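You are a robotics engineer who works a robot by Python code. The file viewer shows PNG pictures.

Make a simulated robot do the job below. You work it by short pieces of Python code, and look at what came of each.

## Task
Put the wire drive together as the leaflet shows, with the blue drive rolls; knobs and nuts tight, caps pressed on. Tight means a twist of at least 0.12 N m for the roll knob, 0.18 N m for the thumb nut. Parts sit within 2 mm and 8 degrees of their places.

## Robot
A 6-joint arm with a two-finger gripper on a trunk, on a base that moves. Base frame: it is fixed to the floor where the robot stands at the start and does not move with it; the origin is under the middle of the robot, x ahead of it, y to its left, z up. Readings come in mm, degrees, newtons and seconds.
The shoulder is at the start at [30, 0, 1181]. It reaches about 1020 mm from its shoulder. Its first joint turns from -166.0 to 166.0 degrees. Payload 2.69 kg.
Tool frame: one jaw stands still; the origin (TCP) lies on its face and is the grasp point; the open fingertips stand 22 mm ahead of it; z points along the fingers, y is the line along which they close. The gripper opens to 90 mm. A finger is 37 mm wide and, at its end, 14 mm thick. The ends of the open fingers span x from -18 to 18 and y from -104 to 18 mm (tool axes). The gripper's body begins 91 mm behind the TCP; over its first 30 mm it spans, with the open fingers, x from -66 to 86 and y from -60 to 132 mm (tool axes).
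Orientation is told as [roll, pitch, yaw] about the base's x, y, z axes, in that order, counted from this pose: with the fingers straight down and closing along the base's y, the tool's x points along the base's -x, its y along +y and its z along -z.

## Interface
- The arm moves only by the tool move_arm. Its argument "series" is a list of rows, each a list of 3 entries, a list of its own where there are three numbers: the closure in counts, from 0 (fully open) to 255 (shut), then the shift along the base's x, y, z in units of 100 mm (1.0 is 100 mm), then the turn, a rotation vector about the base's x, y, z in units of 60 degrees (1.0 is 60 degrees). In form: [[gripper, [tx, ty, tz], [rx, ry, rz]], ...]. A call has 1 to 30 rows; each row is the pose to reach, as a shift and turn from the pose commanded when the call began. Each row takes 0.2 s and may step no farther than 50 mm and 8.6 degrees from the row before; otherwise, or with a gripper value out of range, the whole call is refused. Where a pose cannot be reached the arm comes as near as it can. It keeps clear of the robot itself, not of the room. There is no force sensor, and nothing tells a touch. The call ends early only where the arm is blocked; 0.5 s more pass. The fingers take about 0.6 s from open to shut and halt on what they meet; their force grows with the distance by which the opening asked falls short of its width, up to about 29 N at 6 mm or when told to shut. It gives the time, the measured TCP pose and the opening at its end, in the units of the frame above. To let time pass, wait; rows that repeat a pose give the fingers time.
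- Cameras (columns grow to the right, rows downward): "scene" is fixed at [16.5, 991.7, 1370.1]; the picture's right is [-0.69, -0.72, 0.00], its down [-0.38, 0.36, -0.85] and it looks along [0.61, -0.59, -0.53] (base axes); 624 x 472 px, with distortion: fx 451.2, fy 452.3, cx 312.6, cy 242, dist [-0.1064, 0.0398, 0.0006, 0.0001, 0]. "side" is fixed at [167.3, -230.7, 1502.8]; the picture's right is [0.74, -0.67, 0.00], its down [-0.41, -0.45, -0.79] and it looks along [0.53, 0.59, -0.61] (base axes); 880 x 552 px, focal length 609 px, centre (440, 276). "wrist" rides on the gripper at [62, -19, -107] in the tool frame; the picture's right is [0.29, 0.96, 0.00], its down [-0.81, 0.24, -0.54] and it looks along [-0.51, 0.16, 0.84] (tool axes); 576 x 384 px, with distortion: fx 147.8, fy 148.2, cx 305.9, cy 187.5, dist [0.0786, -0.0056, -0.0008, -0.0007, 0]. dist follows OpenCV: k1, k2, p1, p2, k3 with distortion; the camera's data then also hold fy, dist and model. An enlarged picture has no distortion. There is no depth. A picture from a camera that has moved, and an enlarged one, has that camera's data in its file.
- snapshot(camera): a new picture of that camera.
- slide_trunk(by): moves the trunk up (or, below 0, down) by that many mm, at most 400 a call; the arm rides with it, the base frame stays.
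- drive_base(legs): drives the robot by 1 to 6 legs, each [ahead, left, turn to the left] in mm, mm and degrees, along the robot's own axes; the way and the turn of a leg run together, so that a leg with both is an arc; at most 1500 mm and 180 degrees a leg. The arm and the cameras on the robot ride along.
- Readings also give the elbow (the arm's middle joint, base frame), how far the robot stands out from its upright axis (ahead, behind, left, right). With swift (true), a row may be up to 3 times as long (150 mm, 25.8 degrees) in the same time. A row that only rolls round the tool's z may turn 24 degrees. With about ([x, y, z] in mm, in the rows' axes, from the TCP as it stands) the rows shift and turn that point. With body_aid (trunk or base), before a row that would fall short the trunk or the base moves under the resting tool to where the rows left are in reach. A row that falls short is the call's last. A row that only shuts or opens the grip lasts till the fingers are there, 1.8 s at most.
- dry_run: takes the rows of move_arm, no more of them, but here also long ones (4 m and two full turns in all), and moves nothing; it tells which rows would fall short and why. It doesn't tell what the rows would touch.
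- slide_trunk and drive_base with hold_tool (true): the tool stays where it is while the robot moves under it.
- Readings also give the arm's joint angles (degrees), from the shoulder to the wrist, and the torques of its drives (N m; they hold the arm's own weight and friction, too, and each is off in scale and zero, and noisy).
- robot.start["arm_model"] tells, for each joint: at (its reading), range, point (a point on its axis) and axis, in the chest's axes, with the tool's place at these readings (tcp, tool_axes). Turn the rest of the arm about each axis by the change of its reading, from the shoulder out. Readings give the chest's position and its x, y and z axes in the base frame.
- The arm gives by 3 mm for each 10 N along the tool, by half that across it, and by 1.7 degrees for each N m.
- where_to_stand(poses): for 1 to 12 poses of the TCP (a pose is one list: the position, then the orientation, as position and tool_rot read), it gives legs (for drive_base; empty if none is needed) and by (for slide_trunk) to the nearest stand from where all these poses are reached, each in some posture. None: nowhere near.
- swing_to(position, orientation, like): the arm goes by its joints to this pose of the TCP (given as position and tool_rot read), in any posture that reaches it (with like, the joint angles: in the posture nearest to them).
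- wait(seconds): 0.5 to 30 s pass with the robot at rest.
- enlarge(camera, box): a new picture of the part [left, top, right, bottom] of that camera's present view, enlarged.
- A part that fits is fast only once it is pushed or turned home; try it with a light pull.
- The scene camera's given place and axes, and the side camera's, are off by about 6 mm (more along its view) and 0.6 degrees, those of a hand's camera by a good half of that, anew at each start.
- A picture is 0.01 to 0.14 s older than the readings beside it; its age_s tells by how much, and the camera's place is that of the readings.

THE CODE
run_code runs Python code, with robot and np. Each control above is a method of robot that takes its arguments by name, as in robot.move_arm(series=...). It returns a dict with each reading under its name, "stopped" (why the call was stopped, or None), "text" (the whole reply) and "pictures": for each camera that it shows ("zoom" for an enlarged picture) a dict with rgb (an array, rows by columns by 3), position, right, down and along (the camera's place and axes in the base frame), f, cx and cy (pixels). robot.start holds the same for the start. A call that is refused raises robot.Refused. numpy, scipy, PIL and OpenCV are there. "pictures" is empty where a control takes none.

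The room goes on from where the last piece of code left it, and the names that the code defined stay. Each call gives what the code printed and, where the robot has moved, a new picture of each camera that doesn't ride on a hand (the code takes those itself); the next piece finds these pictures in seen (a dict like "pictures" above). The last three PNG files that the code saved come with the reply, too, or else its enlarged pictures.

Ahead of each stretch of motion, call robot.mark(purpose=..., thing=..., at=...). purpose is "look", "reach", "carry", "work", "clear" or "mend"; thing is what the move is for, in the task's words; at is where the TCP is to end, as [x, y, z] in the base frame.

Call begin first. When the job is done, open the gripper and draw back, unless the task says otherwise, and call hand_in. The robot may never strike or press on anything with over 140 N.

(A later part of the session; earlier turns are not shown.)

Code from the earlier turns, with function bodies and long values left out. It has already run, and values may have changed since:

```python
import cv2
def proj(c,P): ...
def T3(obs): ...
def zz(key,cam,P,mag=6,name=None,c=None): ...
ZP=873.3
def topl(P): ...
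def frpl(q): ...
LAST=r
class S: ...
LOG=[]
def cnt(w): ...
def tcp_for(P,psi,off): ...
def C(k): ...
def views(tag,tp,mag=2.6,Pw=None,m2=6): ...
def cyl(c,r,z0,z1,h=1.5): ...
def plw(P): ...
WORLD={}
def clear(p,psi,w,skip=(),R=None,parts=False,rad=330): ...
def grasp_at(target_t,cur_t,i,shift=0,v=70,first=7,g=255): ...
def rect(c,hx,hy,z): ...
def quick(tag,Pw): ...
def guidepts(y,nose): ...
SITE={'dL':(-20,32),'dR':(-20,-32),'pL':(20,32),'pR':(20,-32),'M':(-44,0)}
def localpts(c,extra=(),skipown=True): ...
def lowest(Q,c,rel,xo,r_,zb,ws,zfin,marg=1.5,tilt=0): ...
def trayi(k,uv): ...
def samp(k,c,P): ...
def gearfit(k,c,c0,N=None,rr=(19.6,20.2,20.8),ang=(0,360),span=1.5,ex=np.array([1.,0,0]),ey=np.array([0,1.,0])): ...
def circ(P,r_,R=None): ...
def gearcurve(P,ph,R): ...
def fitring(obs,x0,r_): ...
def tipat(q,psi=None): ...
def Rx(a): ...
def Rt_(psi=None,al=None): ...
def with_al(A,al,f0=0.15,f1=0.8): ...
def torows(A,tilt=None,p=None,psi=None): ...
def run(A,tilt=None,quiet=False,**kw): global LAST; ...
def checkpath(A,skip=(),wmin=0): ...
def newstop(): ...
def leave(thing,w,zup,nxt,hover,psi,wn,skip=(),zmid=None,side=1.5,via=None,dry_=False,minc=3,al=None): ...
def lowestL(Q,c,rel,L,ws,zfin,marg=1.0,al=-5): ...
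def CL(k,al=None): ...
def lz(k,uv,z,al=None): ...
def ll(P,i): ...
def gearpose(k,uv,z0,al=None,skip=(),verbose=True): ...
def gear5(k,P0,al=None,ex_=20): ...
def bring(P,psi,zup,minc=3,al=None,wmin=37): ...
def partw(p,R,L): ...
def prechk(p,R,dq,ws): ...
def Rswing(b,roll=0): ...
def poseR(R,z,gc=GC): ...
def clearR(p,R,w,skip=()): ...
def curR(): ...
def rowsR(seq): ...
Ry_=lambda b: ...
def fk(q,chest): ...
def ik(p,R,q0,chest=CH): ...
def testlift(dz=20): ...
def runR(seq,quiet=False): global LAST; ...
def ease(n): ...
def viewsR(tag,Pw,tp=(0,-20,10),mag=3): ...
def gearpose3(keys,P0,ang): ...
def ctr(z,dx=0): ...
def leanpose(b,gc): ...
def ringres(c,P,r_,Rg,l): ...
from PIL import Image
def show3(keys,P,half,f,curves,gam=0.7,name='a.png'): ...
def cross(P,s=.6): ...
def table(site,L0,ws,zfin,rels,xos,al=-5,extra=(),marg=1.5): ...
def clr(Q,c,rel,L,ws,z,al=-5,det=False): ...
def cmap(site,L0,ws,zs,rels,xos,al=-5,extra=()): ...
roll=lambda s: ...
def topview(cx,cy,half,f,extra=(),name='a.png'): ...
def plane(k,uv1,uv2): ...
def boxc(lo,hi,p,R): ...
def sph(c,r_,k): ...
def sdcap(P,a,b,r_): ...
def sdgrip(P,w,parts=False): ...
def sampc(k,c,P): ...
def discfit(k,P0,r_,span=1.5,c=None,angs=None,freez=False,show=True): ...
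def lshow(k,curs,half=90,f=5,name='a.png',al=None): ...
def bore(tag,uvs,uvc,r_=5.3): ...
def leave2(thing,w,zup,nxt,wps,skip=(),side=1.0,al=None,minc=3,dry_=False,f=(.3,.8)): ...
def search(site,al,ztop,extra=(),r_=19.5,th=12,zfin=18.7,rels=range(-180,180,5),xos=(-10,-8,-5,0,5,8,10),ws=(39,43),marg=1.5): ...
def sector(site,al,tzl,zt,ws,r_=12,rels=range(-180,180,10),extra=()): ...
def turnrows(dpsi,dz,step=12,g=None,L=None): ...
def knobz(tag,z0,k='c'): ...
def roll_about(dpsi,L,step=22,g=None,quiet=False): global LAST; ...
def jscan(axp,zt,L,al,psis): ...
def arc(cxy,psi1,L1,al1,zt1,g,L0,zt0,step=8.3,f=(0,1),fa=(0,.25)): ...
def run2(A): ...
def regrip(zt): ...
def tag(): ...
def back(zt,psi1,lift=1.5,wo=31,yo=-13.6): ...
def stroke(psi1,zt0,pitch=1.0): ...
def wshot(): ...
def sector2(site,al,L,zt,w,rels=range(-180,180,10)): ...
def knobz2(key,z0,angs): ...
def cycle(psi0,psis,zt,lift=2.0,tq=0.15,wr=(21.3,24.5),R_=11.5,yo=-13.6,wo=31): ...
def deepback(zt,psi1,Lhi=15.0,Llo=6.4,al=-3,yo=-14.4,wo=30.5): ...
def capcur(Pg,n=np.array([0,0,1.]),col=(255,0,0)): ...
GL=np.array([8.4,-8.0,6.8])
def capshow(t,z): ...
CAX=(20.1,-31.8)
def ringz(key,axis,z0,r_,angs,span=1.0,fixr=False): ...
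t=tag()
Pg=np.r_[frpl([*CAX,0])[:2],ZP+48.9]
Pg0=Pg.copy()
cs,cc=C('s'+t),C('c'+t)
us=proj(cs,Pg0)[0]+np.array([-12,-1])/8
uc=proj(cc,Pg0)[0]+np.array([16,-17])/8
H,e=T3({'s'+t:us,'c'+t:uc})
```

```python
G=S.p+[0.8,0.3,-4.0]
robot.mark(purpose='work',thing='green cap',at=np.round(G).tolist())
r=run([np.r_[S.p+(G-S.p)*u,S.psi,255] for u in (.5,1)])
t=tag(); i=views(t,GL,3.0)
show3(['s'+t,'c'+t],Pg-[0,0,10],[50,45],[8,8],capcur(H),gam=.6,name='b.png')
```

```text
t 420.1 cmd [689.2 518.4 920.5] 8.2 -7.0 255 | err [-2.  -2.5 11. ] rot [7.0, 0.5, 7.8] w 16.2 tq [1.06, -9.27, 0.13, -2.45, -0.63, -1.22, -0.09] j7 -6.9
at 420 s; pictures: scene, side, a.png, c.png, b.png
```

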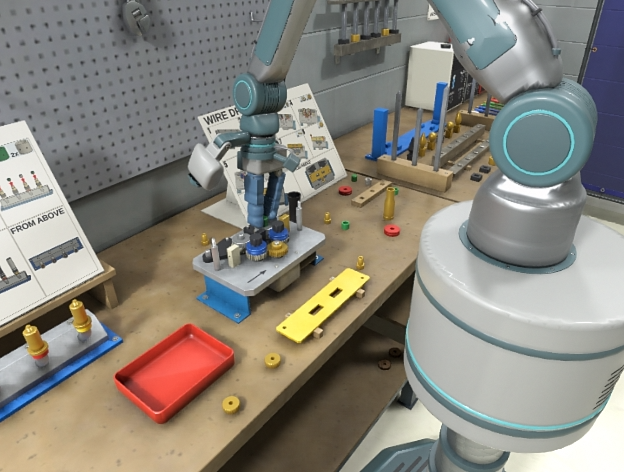

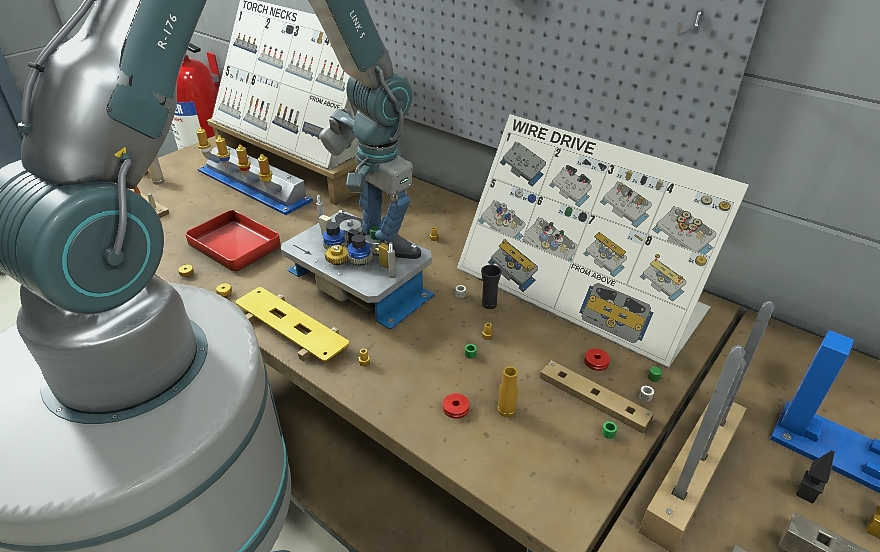

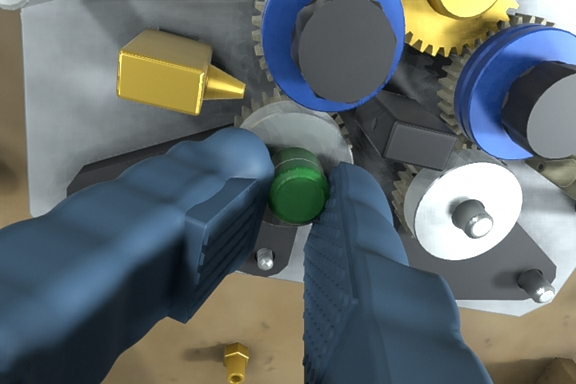

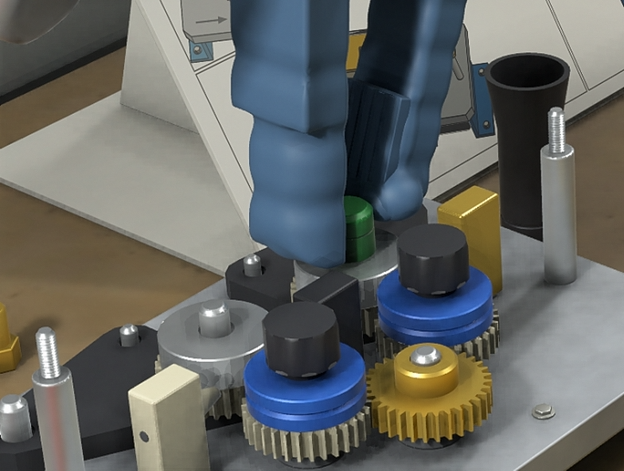

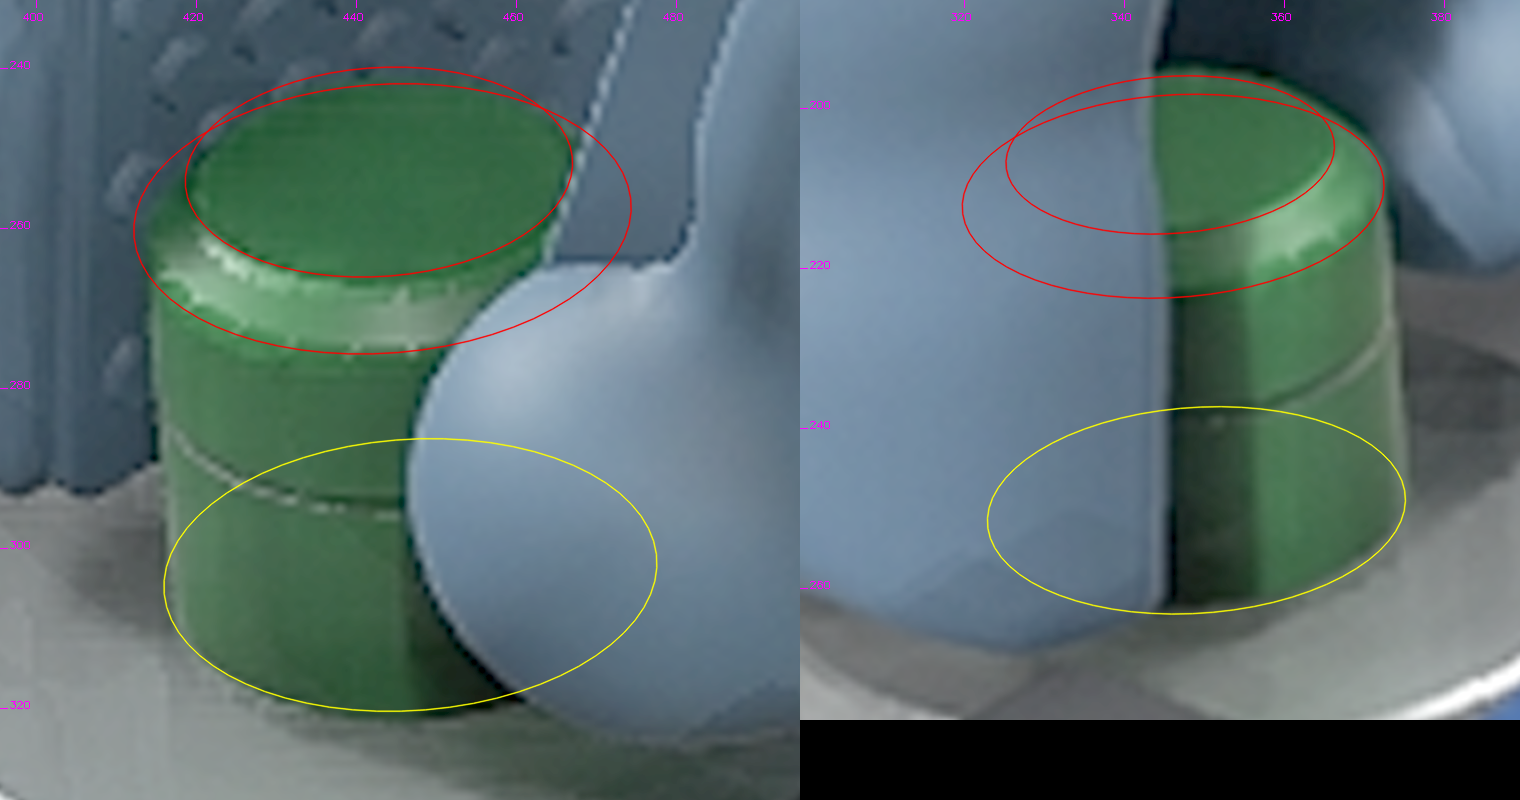

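```python
tprev=t
G=np.array([688.6,518.2,934.0])
robot.mark(purpose='work',thing='green cap',at=np.round(G).tolist())
r=run([np.r_[S.p+(G-S.p)*u,S.psi,255] for u in (.5,.85,1)])
t=tag(); i=views(t,GL,3.0)
rollc=np.r_[H[:2],ZP+30.8]
cur=capcur(H)+[(circ(rollc,19.5,np.eye(3)),(0,255,255))]
show3(['s'+tprev,'s'+t],Pg-[0,0,20],[90,90],[4,4],cur,gam=.6,name='b.png')
show3(['c'+tprev,'c'+t],Pg-[0,0,20],[80,80],[4,4],cur,gam=.6,name='c.png')
```

```text
t 421.0 cmd [688.6 518.2 934. ] 8.2 -7.0 255 | err [-0.4 -1.6 -2. ] rot [7.1, 0.3, 8.0] w 16.2 tq [-0.28, -24.03, 0.11, -6.5, 0.24, 0.11, 0.01] j7 -7.5
at 421 s; pictures: scene, side, a.png, b.png, c.png
```

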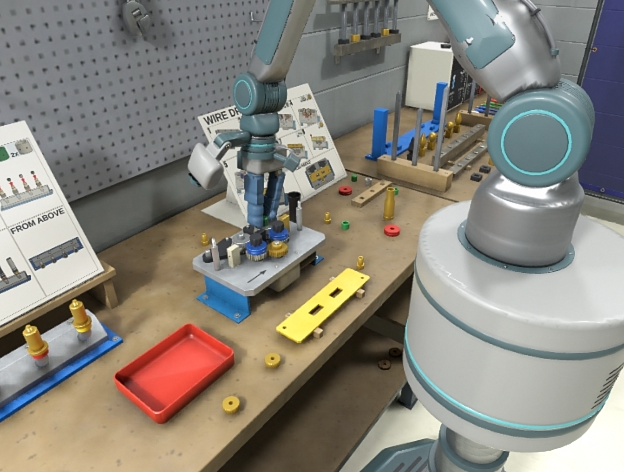

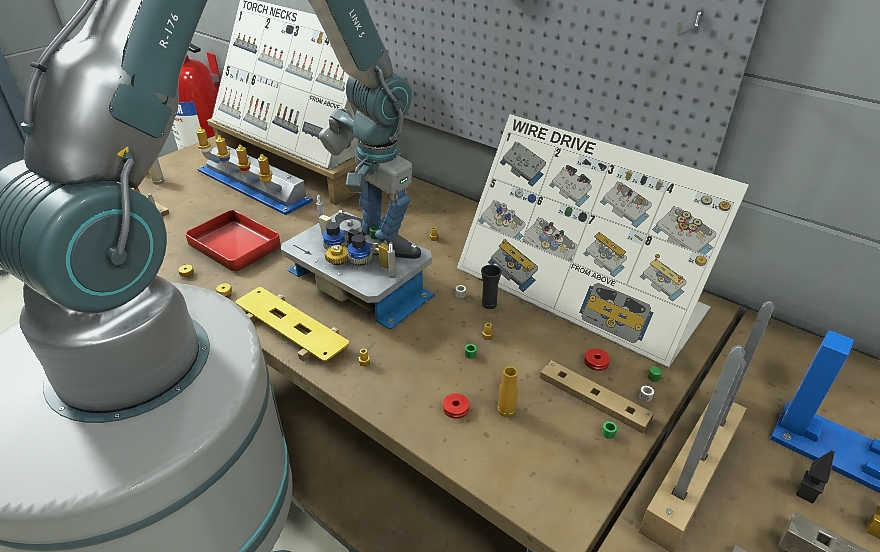

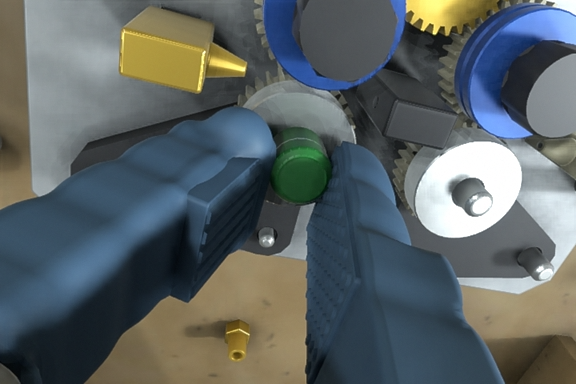

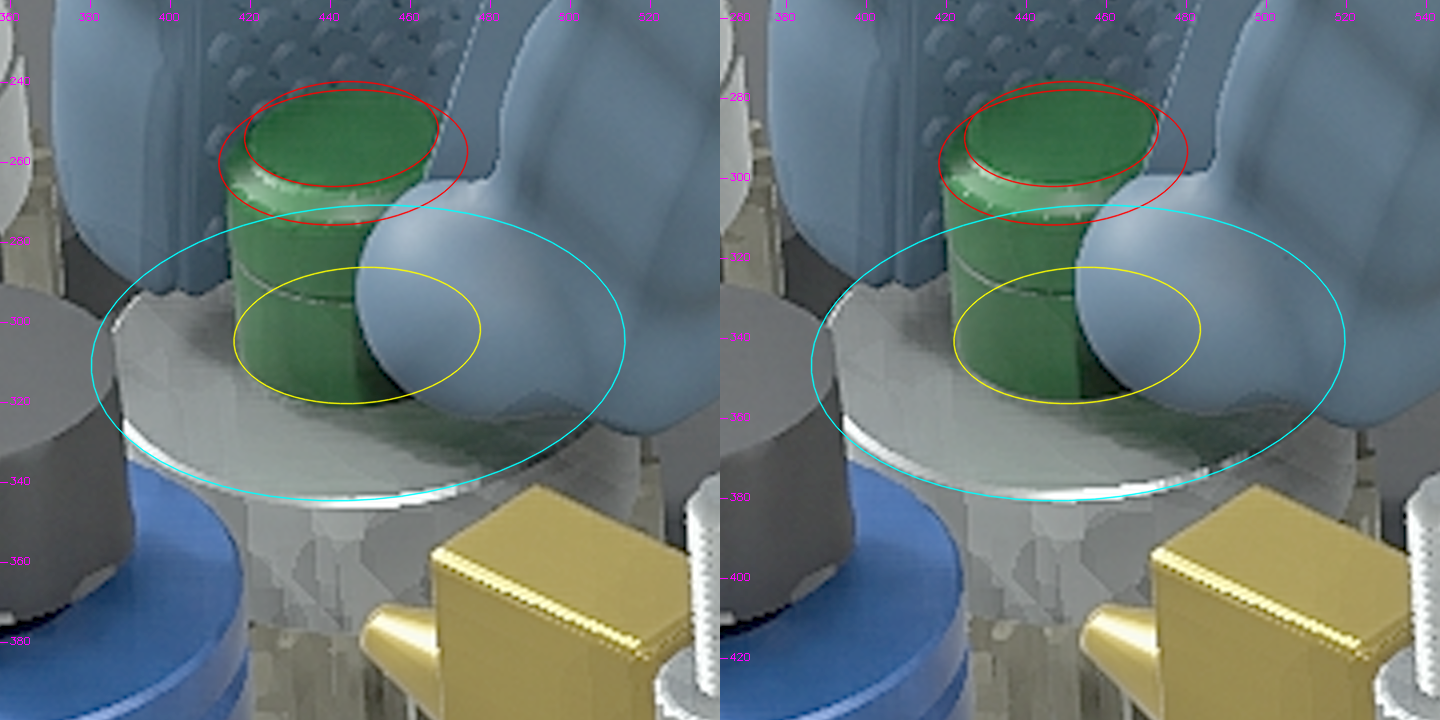

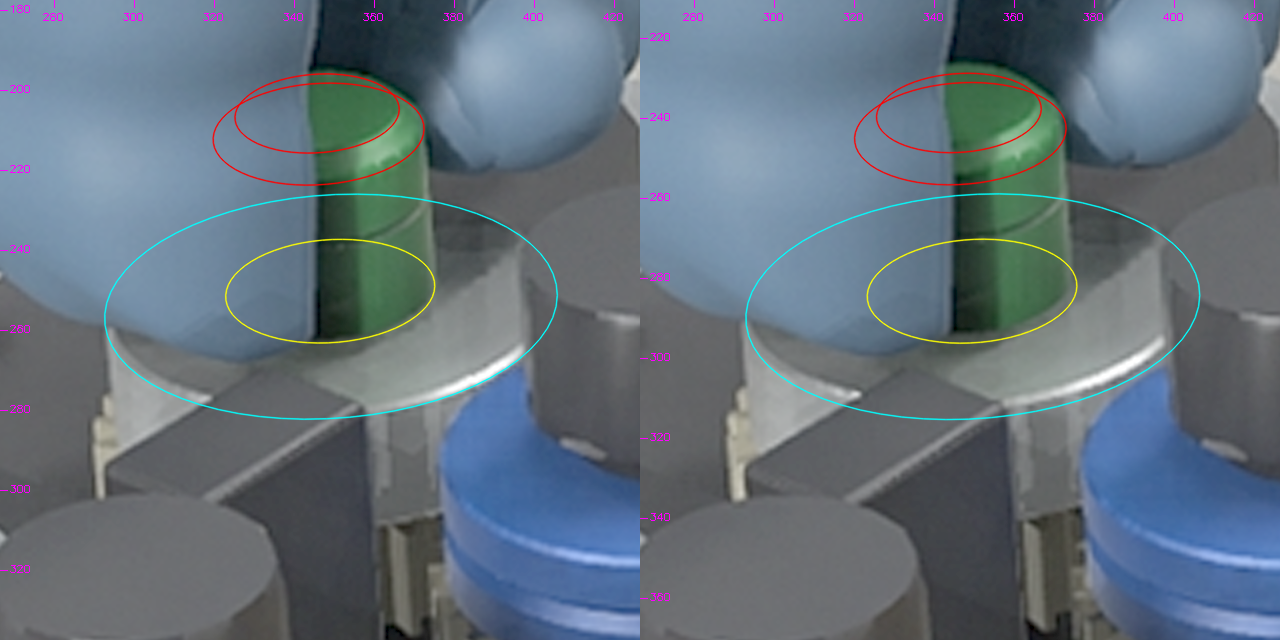

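```python
t1=t
G=np.array([688.6,518.2,936.0])
robot.mark(purpose='work',thing='green cap',at=np.round(G).tolist())
r=run([np.r_[G,S.psi,255]])
t=tag(); i=views(t,GL,3.0)
show3(['s'+tprev,'s'+t],Pg-[0,0,20],[90,90],[4,4],cur,gam=.6,name='b.png')
show3(['c'+tprev,'c'+t],Pg-[0,0,20],[80,80],[4,4],cur,gam=.6,name='c.png')
```

```text
t 421.5 cmd [688.6 518.2 936. ] 8.2 -7.0 255 | err [ 0.2 -1.5 -2.1] rot [7.2, 0.2, 8.0] w 16.2 tq [-0.96, -23.62, 0.26, -7.38, 0.16, 0.14, 0.0] j7 -7.6
at 422 s; pictures: scene, side, a.png, b.png, c.png
```

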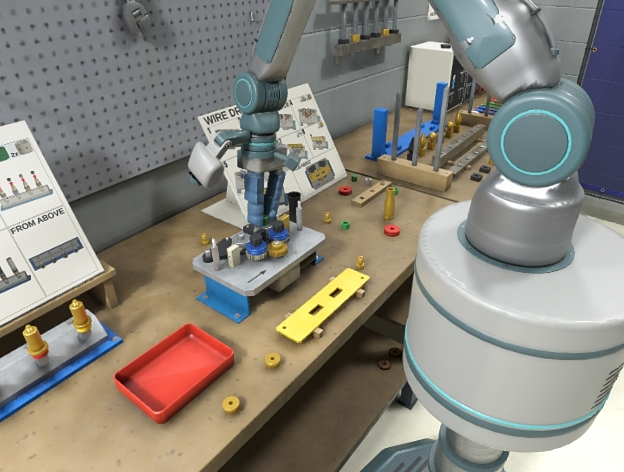

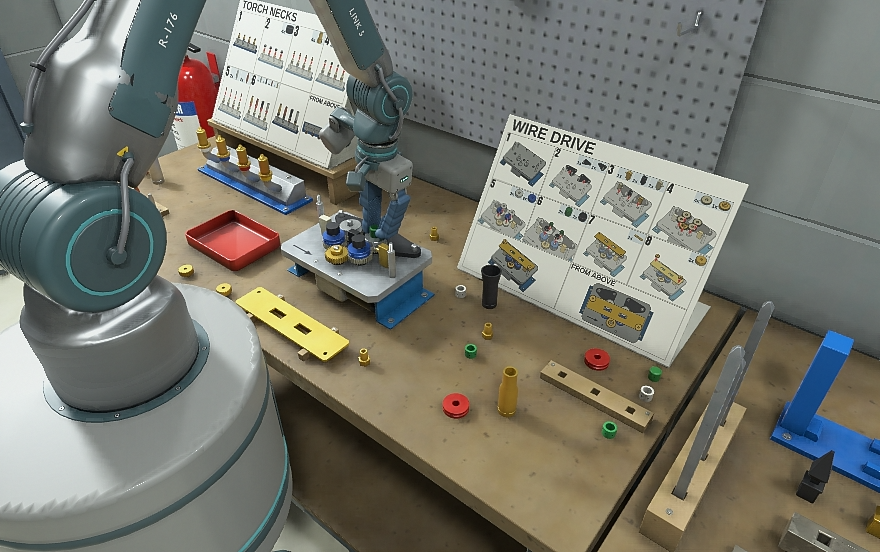

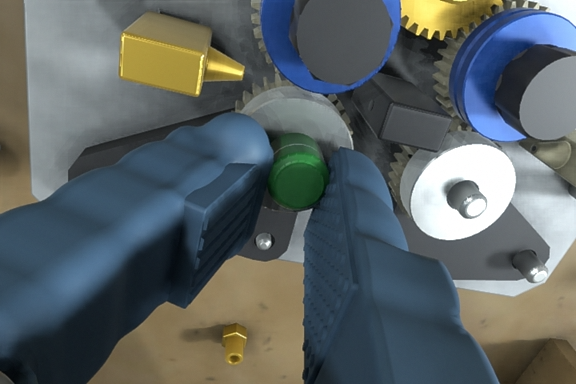

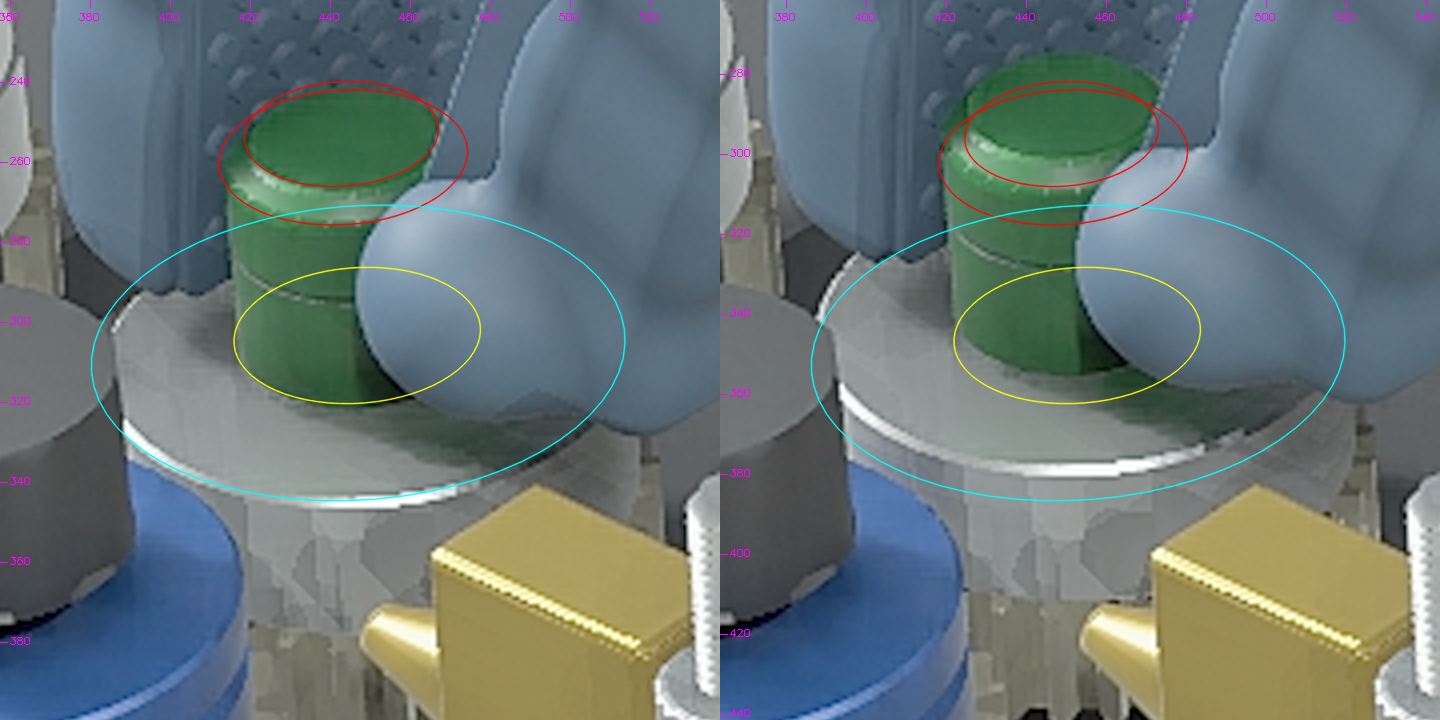

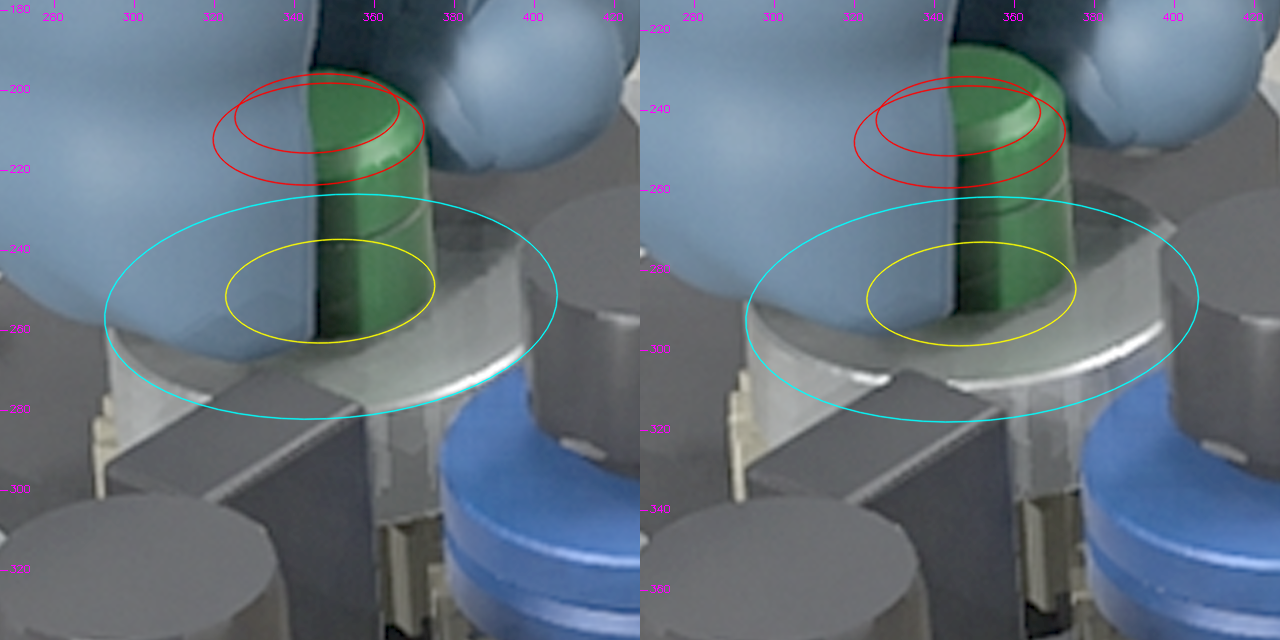

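```python
G=np.array([688.6,518.2,929.8])
robot.mark(purpose='work',thing='green cap',at=np.round(G).tolist())
r=run([np.r_[S.p+(G-S.p)*u,S.psi,255] for u in (.55,1)])
t=tag(); i=views(t,GL,3.0)
show3(['s'+tprev,'s'+t],Pg-[0,0,20],[90,90],[4,4],cur,gam=.6,name='b.png')
print(list(WORLD.keys()))
CB=np.array([853.0,34.5,817.5])
zz('sB','side',CB,6,'c.png')
```

```text
t 422.2 cmd [688.6 518.2 929.8] 8.2 -7.0 255 | err [-1.9 -0.4  1.6] rot [7.0, 0.3, 8.0] w 16.2 tq [-0.49, -19.84, 0.06, -5.7, 0.31, 0.09, -0.08] j7 -7.1
['redA', 'redB', 'capB', 'nut1', 'nut2', 'noz', 'hex1', 'wring', 'hex2', 'hex3', 'hex4', 'gr1', 'gr2', 'wr2', 'bnoz', 'holder', 'plate', 'feet', 'pins', 'bridge', 'leaf', 'tleaf', 'rods', 'tray', 'torch', 'wall', 'trunk', 'armR', 'armL', 'gL', 'gR', 'gM', 'on_dL', 'on_dR', 'on_M', 'on_pL', 'on_pR', 'on_rpL', 'on_rpR', 'on_rdR', 'on_rdL', 'on_kL', 'on_kR']
at 422 s; pictures: scene, side, a.png, b.png, c.png
```

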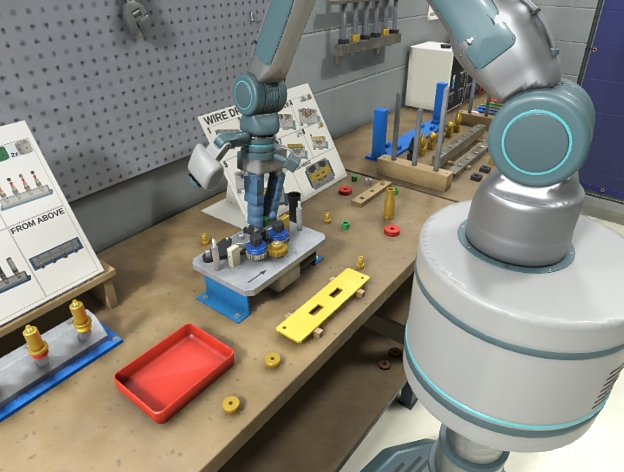

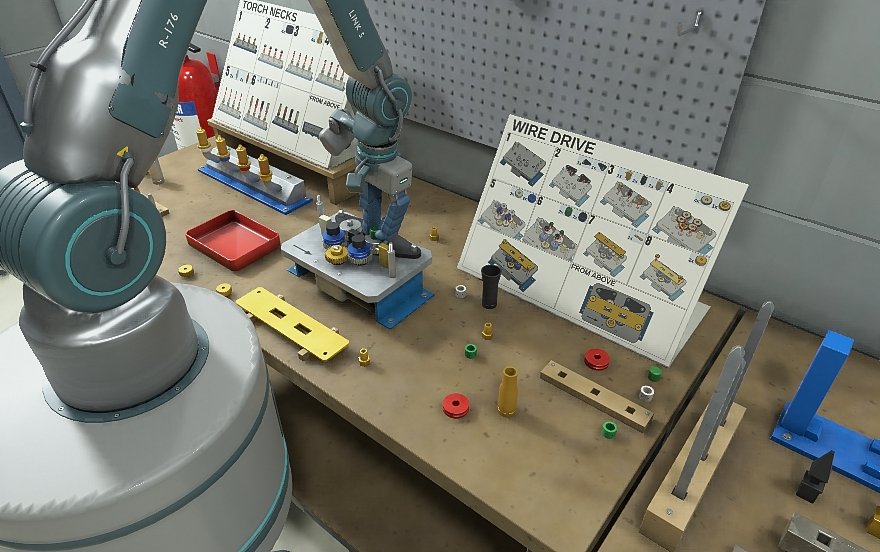

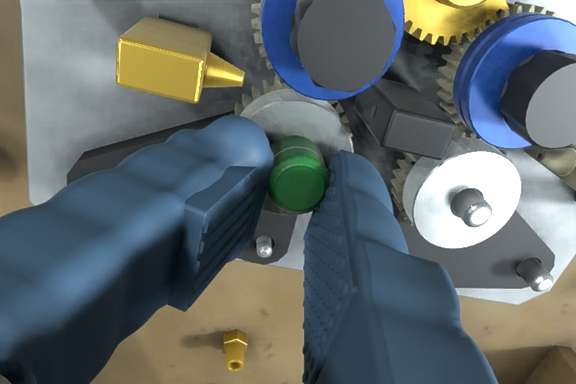

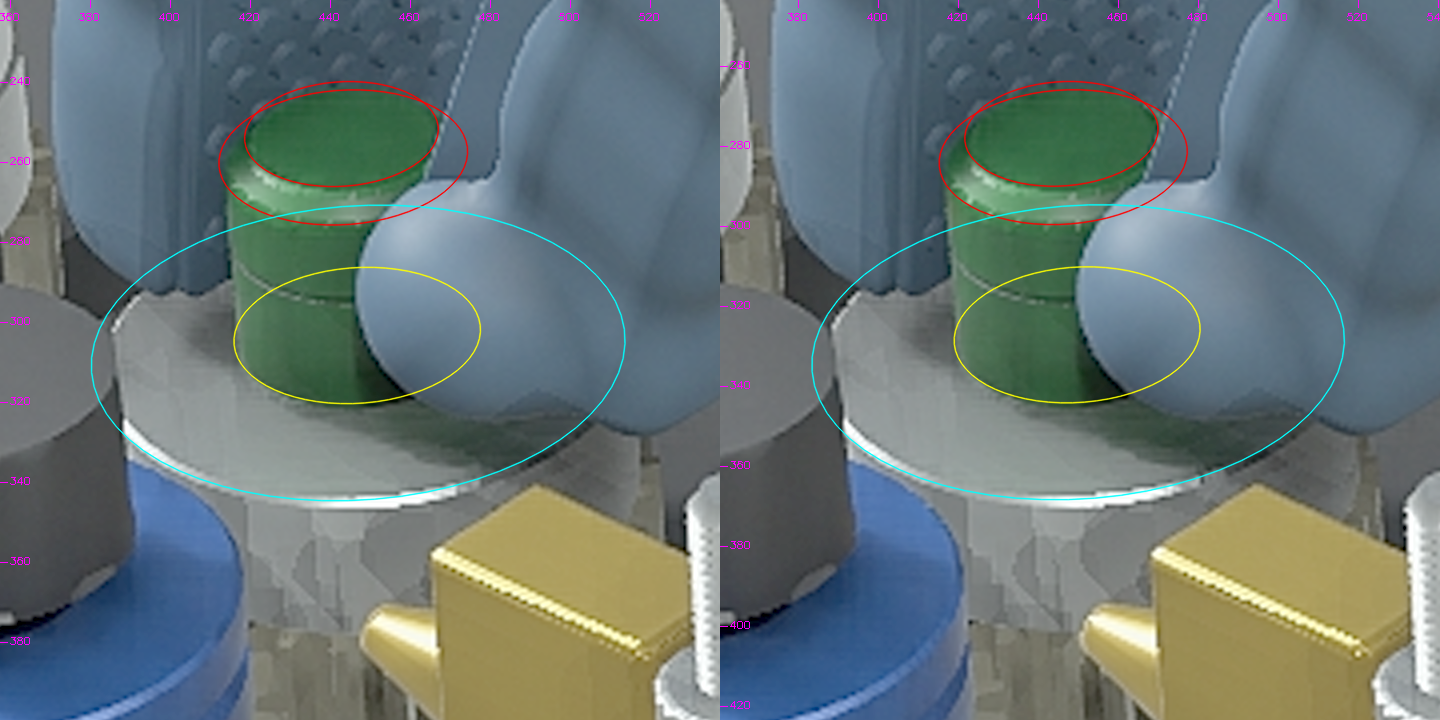

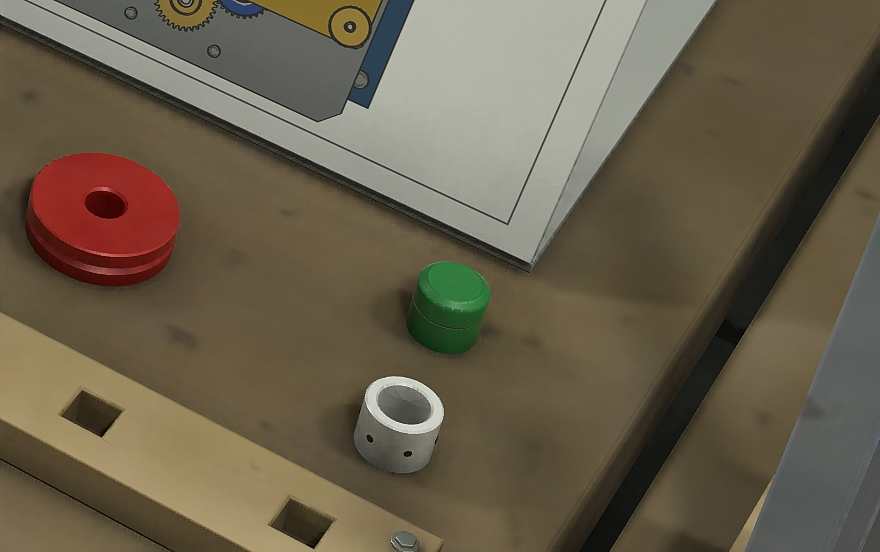

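```python
Ltar=np.array([8.3,-11.4,7.7])
for ps in range(-40,61,10):
    G=tcp_for(CB,ps,Ltar); out=[]
    for dz in (0,10,25,60):
        out.append(clear(G+[0,0,dz],ps,28,skip=('capB',),R=Rt_(ps,-7)))
    print(ps,out[0],out[2],out[3])
for n in ['leaf','wr2','rods','redA','redB','holder']: print(n,WORLD[n].min(0).round(),WORLD[n].max(0).round())
topview(800,100,250,1.8)
```

```text
-40 [(-0.3, 'leaf', 0), (-26.9, 'leaf', 1)] [(9.9, 'leaf', 0), (-20.6, 'leaf', 1)] [(26.9, 'leaf', 0), (-4.0, 'leaf', 1)]
-30 [(-1.6, 'leaf', 0), (-22.0, 'leaf', 1)] [(9.7, 'leaf', 0), (-13.8, 'leaf', 1)] [(26.8, 'leaf', 0), (2.7, 'leaf', 1)]
-20 [(0.5, 'leaf', 0), (-16.3, 'leaf', 1)] [(11.2, 'leaf', 0), (-4.8, 'leaf', 1)] [(27.9, 'leaf', 0), (12.1, 'leaf', 1)]
-10 [(1.0, 'leaf', 0), (-5.1, 'leaf', 1)] [(12.7, 'leaf', 0), (7.0, 'leaf', 1)] [(29.7, 'leaf', 0), (24.0, 'leaf', 1)]
0 [(3.3, 'leaf', 0), (9.0, 'leaf', 1)] [(15.2, 'leaf', 0), (21.2, 'leaf', 1)] [(32.4, 'leaf', 0), (38.3, 'leaf', 1)]
10 [(6.2, 'leaf', 0), (25.2, 'leaf', 1)] [(17.9, 'leaf', 0), (37.4, 'leaf', 1)] [(40.9, 'leaf', 2), (54.3, 'rods', 3)]
20 [(9.0, 'leaf', 0), (31.5, 'leaf', 0)] [(18.6, 'leaf', 2), (43.6, 'leaf', 0)] [(35.9, 'leaf', 2), (45.4, 'rods', 3)]
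30 [(4.1, 'leaf', 2), (30.5, 'leaf', 0)] [(13.6, 'leaf', 2), (39.0, 'rods', 3)] [(30.0, 'leaf', 2), (39.0, 'rods', 3)]
40 [(-1.2, 'leaf', 2), (31.2, 'leaf', 0)] [(9.5, 'leaf', 2), (35.3, 'rods', 3)] [(26.1, 'leaf', 2), (35.3, 'rods', 3)]
50 [(-5.0, 'leaf', 2), (29.6, 'leaf', 0)] [(7.0, 'leaf', 2), (35.6, 'rods', 3)] [(22.7, 'leaf', 1), (35.5, 'rods', 3)]
60 [(-4.5, 'leaf', 1), (22.0, 'leaf', 0)] [(2.7, 'leaf', 1), (33.9, 'leaf', 0)] [(17.7, 'leaf', 1), (39.2, 'rods', 3)]
leaf [822.  34. 800.] [1031.  475. 1064.]
wr2 [800.  11. 800.] [820.  31. 815.]
rods [ 626. -139.  800.] [ 840.  -62. 1092.]
redA [563. 176. 800.] [603. 216. 812.]
redB [796.  95. 800.] [836. 135. 812.]
holder [722. -15. 800.] [781. 158. 813.]
at 422 s; pictures: a.png
```

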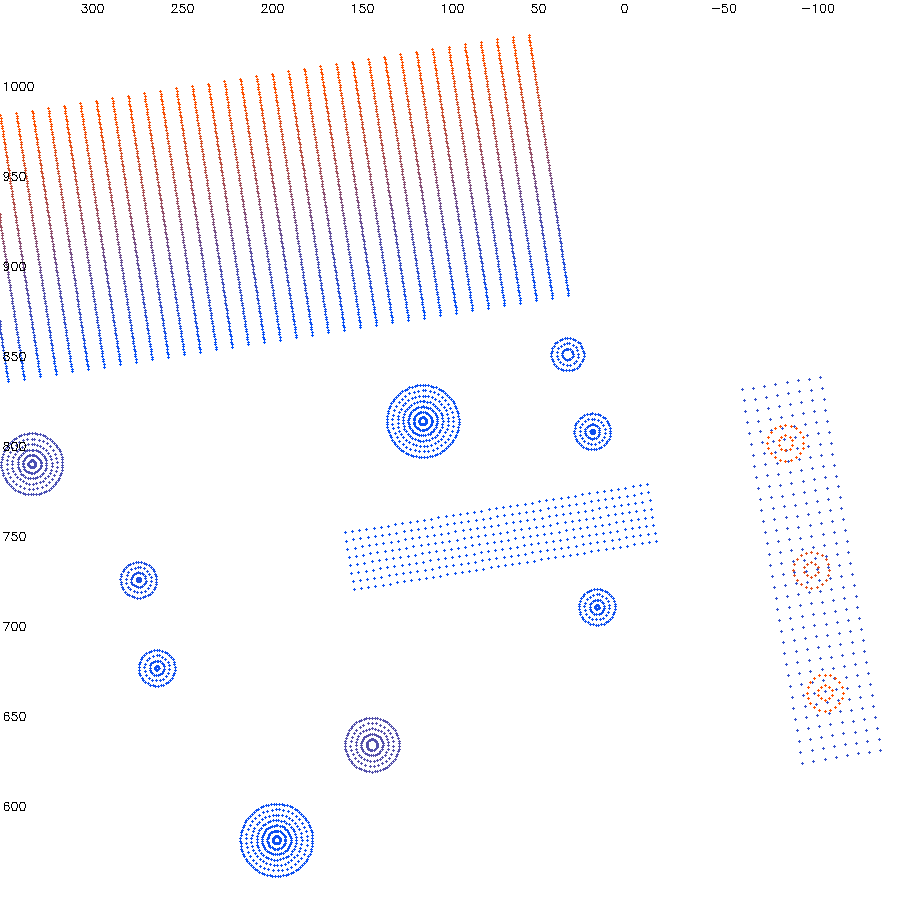

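```python
WORLD['on_cR']=plw(cyl(SITE['pR'],9,31,49.6))
HB=tcp_for(CB,16,Ltar)+[0,0,26]
wps=[([770,280,950],12,cnt(28),240,60),([HB[0]-6,HB[1]+10,905],16,cnt(28),240,35),(HB,16,cnt(28),130)]
A=leave2('green cap',23,965,'second green cap',wps,skip=('on_cR','capB'),side=1.5,dry_=True)
print(len(A)); print(checkpath(A[6:],skip=('capB',)))
```

```text
path 15 rows [(5.3, 'gM', 0, [688.0, 519.0, 934.0, 8.0]), (45.4, 'leaf', 0, [858.0, 48.0, 851.0, 16.0])]
every row is in reach
15
path 9 rows [(20.2, 'leaf', 0, [858.0, 48.0, 851.0, 16.0]), (45.4, 'leaf', 0, [858.0, 48.0, 851.0, 16.0])]
20.2
at 422 s; pictures: scene, side
```

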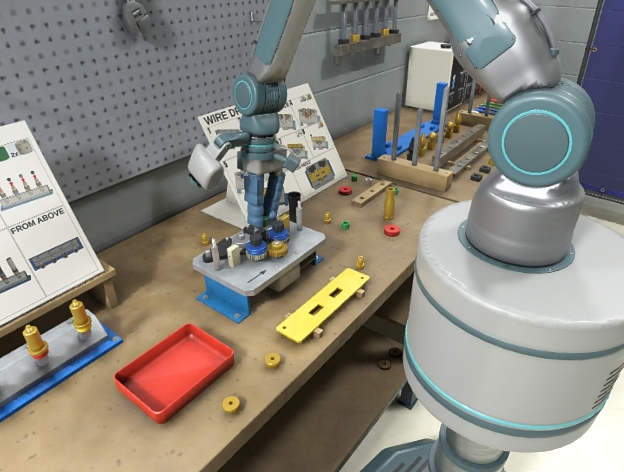

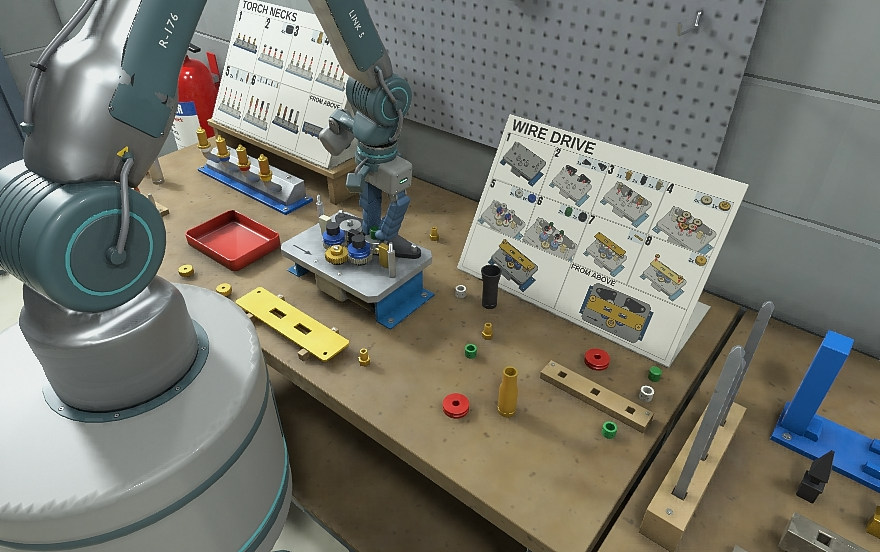

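```python
r=leave2('green cap',23,965,'second green cap',wps,skip=('on_cR','capB'),side=1.5)
t=tag(); Lh=Ltar+[0,0,26]; i=views(t,Lh,3.0)
```

```text
path 15 rows [(5.3, 'gM', 0, [688.0, 519.0, 934.0, 8.0]), (45.4, 'leaf', 0, [858.0, 48.0, 851.0, 16.0])]
t 427.2 cmd [857.8  47.7 851.2] 16.0 -7.0 176 | err [-0.1 -1.6 -1.1] rot [7.3, 0.2, 16.0] w 27.0 tq [-0.25, -33.8, 0.1, -10.12, 0.11, 0.13, 0.03] j7 -47.7
at 427 s; pictures: scene, side, a.png, b.png, c.png
```

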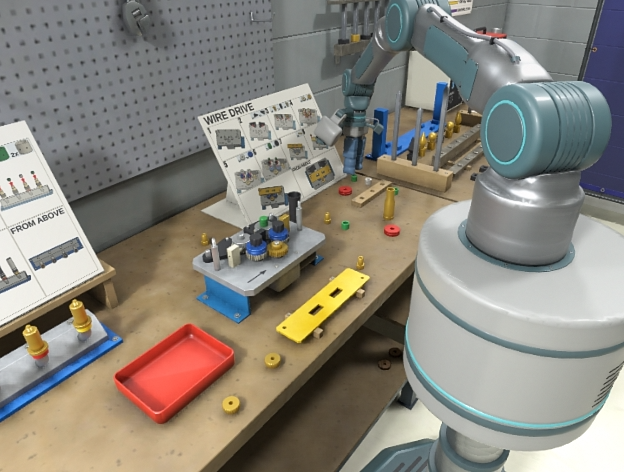

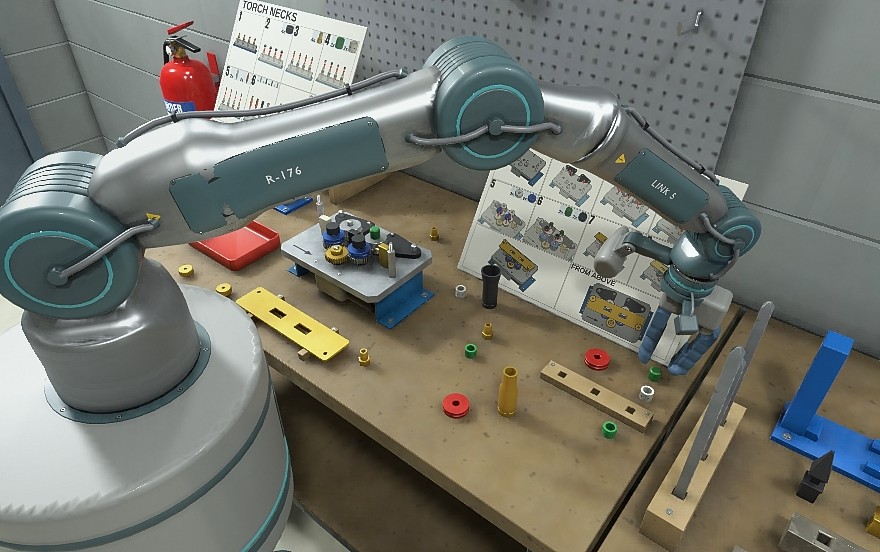

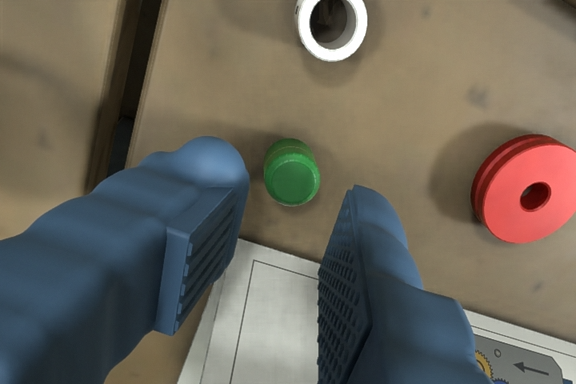

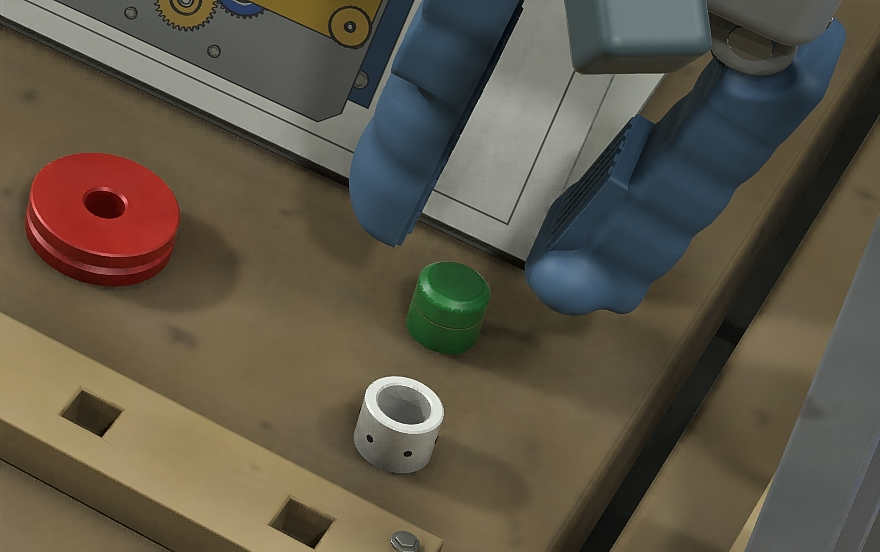

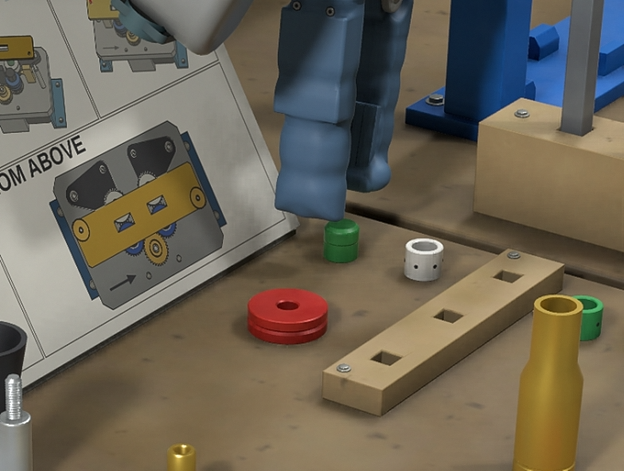

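```python
zact=LAST['position'][2]-817.6; print('level z of the top',zact)
P,rr=discfit('w'+t,[8.3,-11.4,zact],7,1.5)
P9,rr=discfit('w'+t,[P[0],P[1],zact+2],9,1.0,angs=np.arange(100,261,7.5))
c=CL('w'+t)
for uv in [(240,238),(320,263),(470,312)]:
    print(lz('w'+t,uv,LAST['position'][2]-802).round(1))
im=Image.open('a.png').convert('RGB'); f=3
a=np.array(im.resize((im.width*f,im.height*f),Image.BICUBIC))
for Pc,r_,col in [(P,7,(255,0,0)),(P+[0,0,2],9,(255,0,0)),(P+[0,0,17.6],9,(255,255,0))]:
    q=proj(c,circ(Pc,r_,np.eye(3))); cv2.polylines(a,[np.int32((q+.5)*f*16-8)],True,col,1,cv2.LINE_AA,4)
Image.fromarray(a[300:800,600:1200]).save('a.png')
```

```text
level z of the top 32.5
w140 [  8.43 -12.03  32.5 ] r 7.33 n 48 mad 0.168
w140 [  9.49 -12.11  34.5 ] r 9.26 n 22 mad 0.054
[-23.4 -22.8  48.1]
[-27.3  10.4  48.1]
[-37.   85.4  48.1]
at 427 s; pictures: a.png
```

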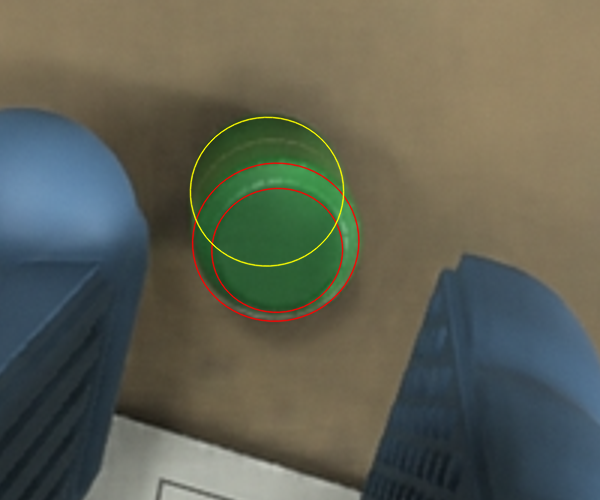

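```python
cur=np.array([9.2,-12.05,32.7])
A=grasp_at(Ltar,cur,i,shift=3.2,v=70,first=7)
print(checkpath(A,skip=('capB',),wmin=17))
robot.mark(purpose='reach',thing='second green cap',at=np.round(A[-1,:3]).tolist())
r=run(A)
t=tag(); i=views(t,GL,3.0)
```

```text
path 5 rows [(8.1, 'leaf', 0, [858.0, 44.0, 826.0, 16.0]), (34.2, 'leaf', 0, [857.0, 47.0, 826.0, 16.0])]
8.1
t 428.8 cmd [858.   43.8 826.2] 16.0 -7.0 255 | err [-0.1 -1.3 -0.4] rot [7.0, 0.2, 15.8] w 16.2 tq [-0.31, -33.43, 0.18, -10.13, 0.2, 0.15, 0.01] j7 -48.1
at 429 s; pictures: scene, side, a.png, b.png, c.png
```

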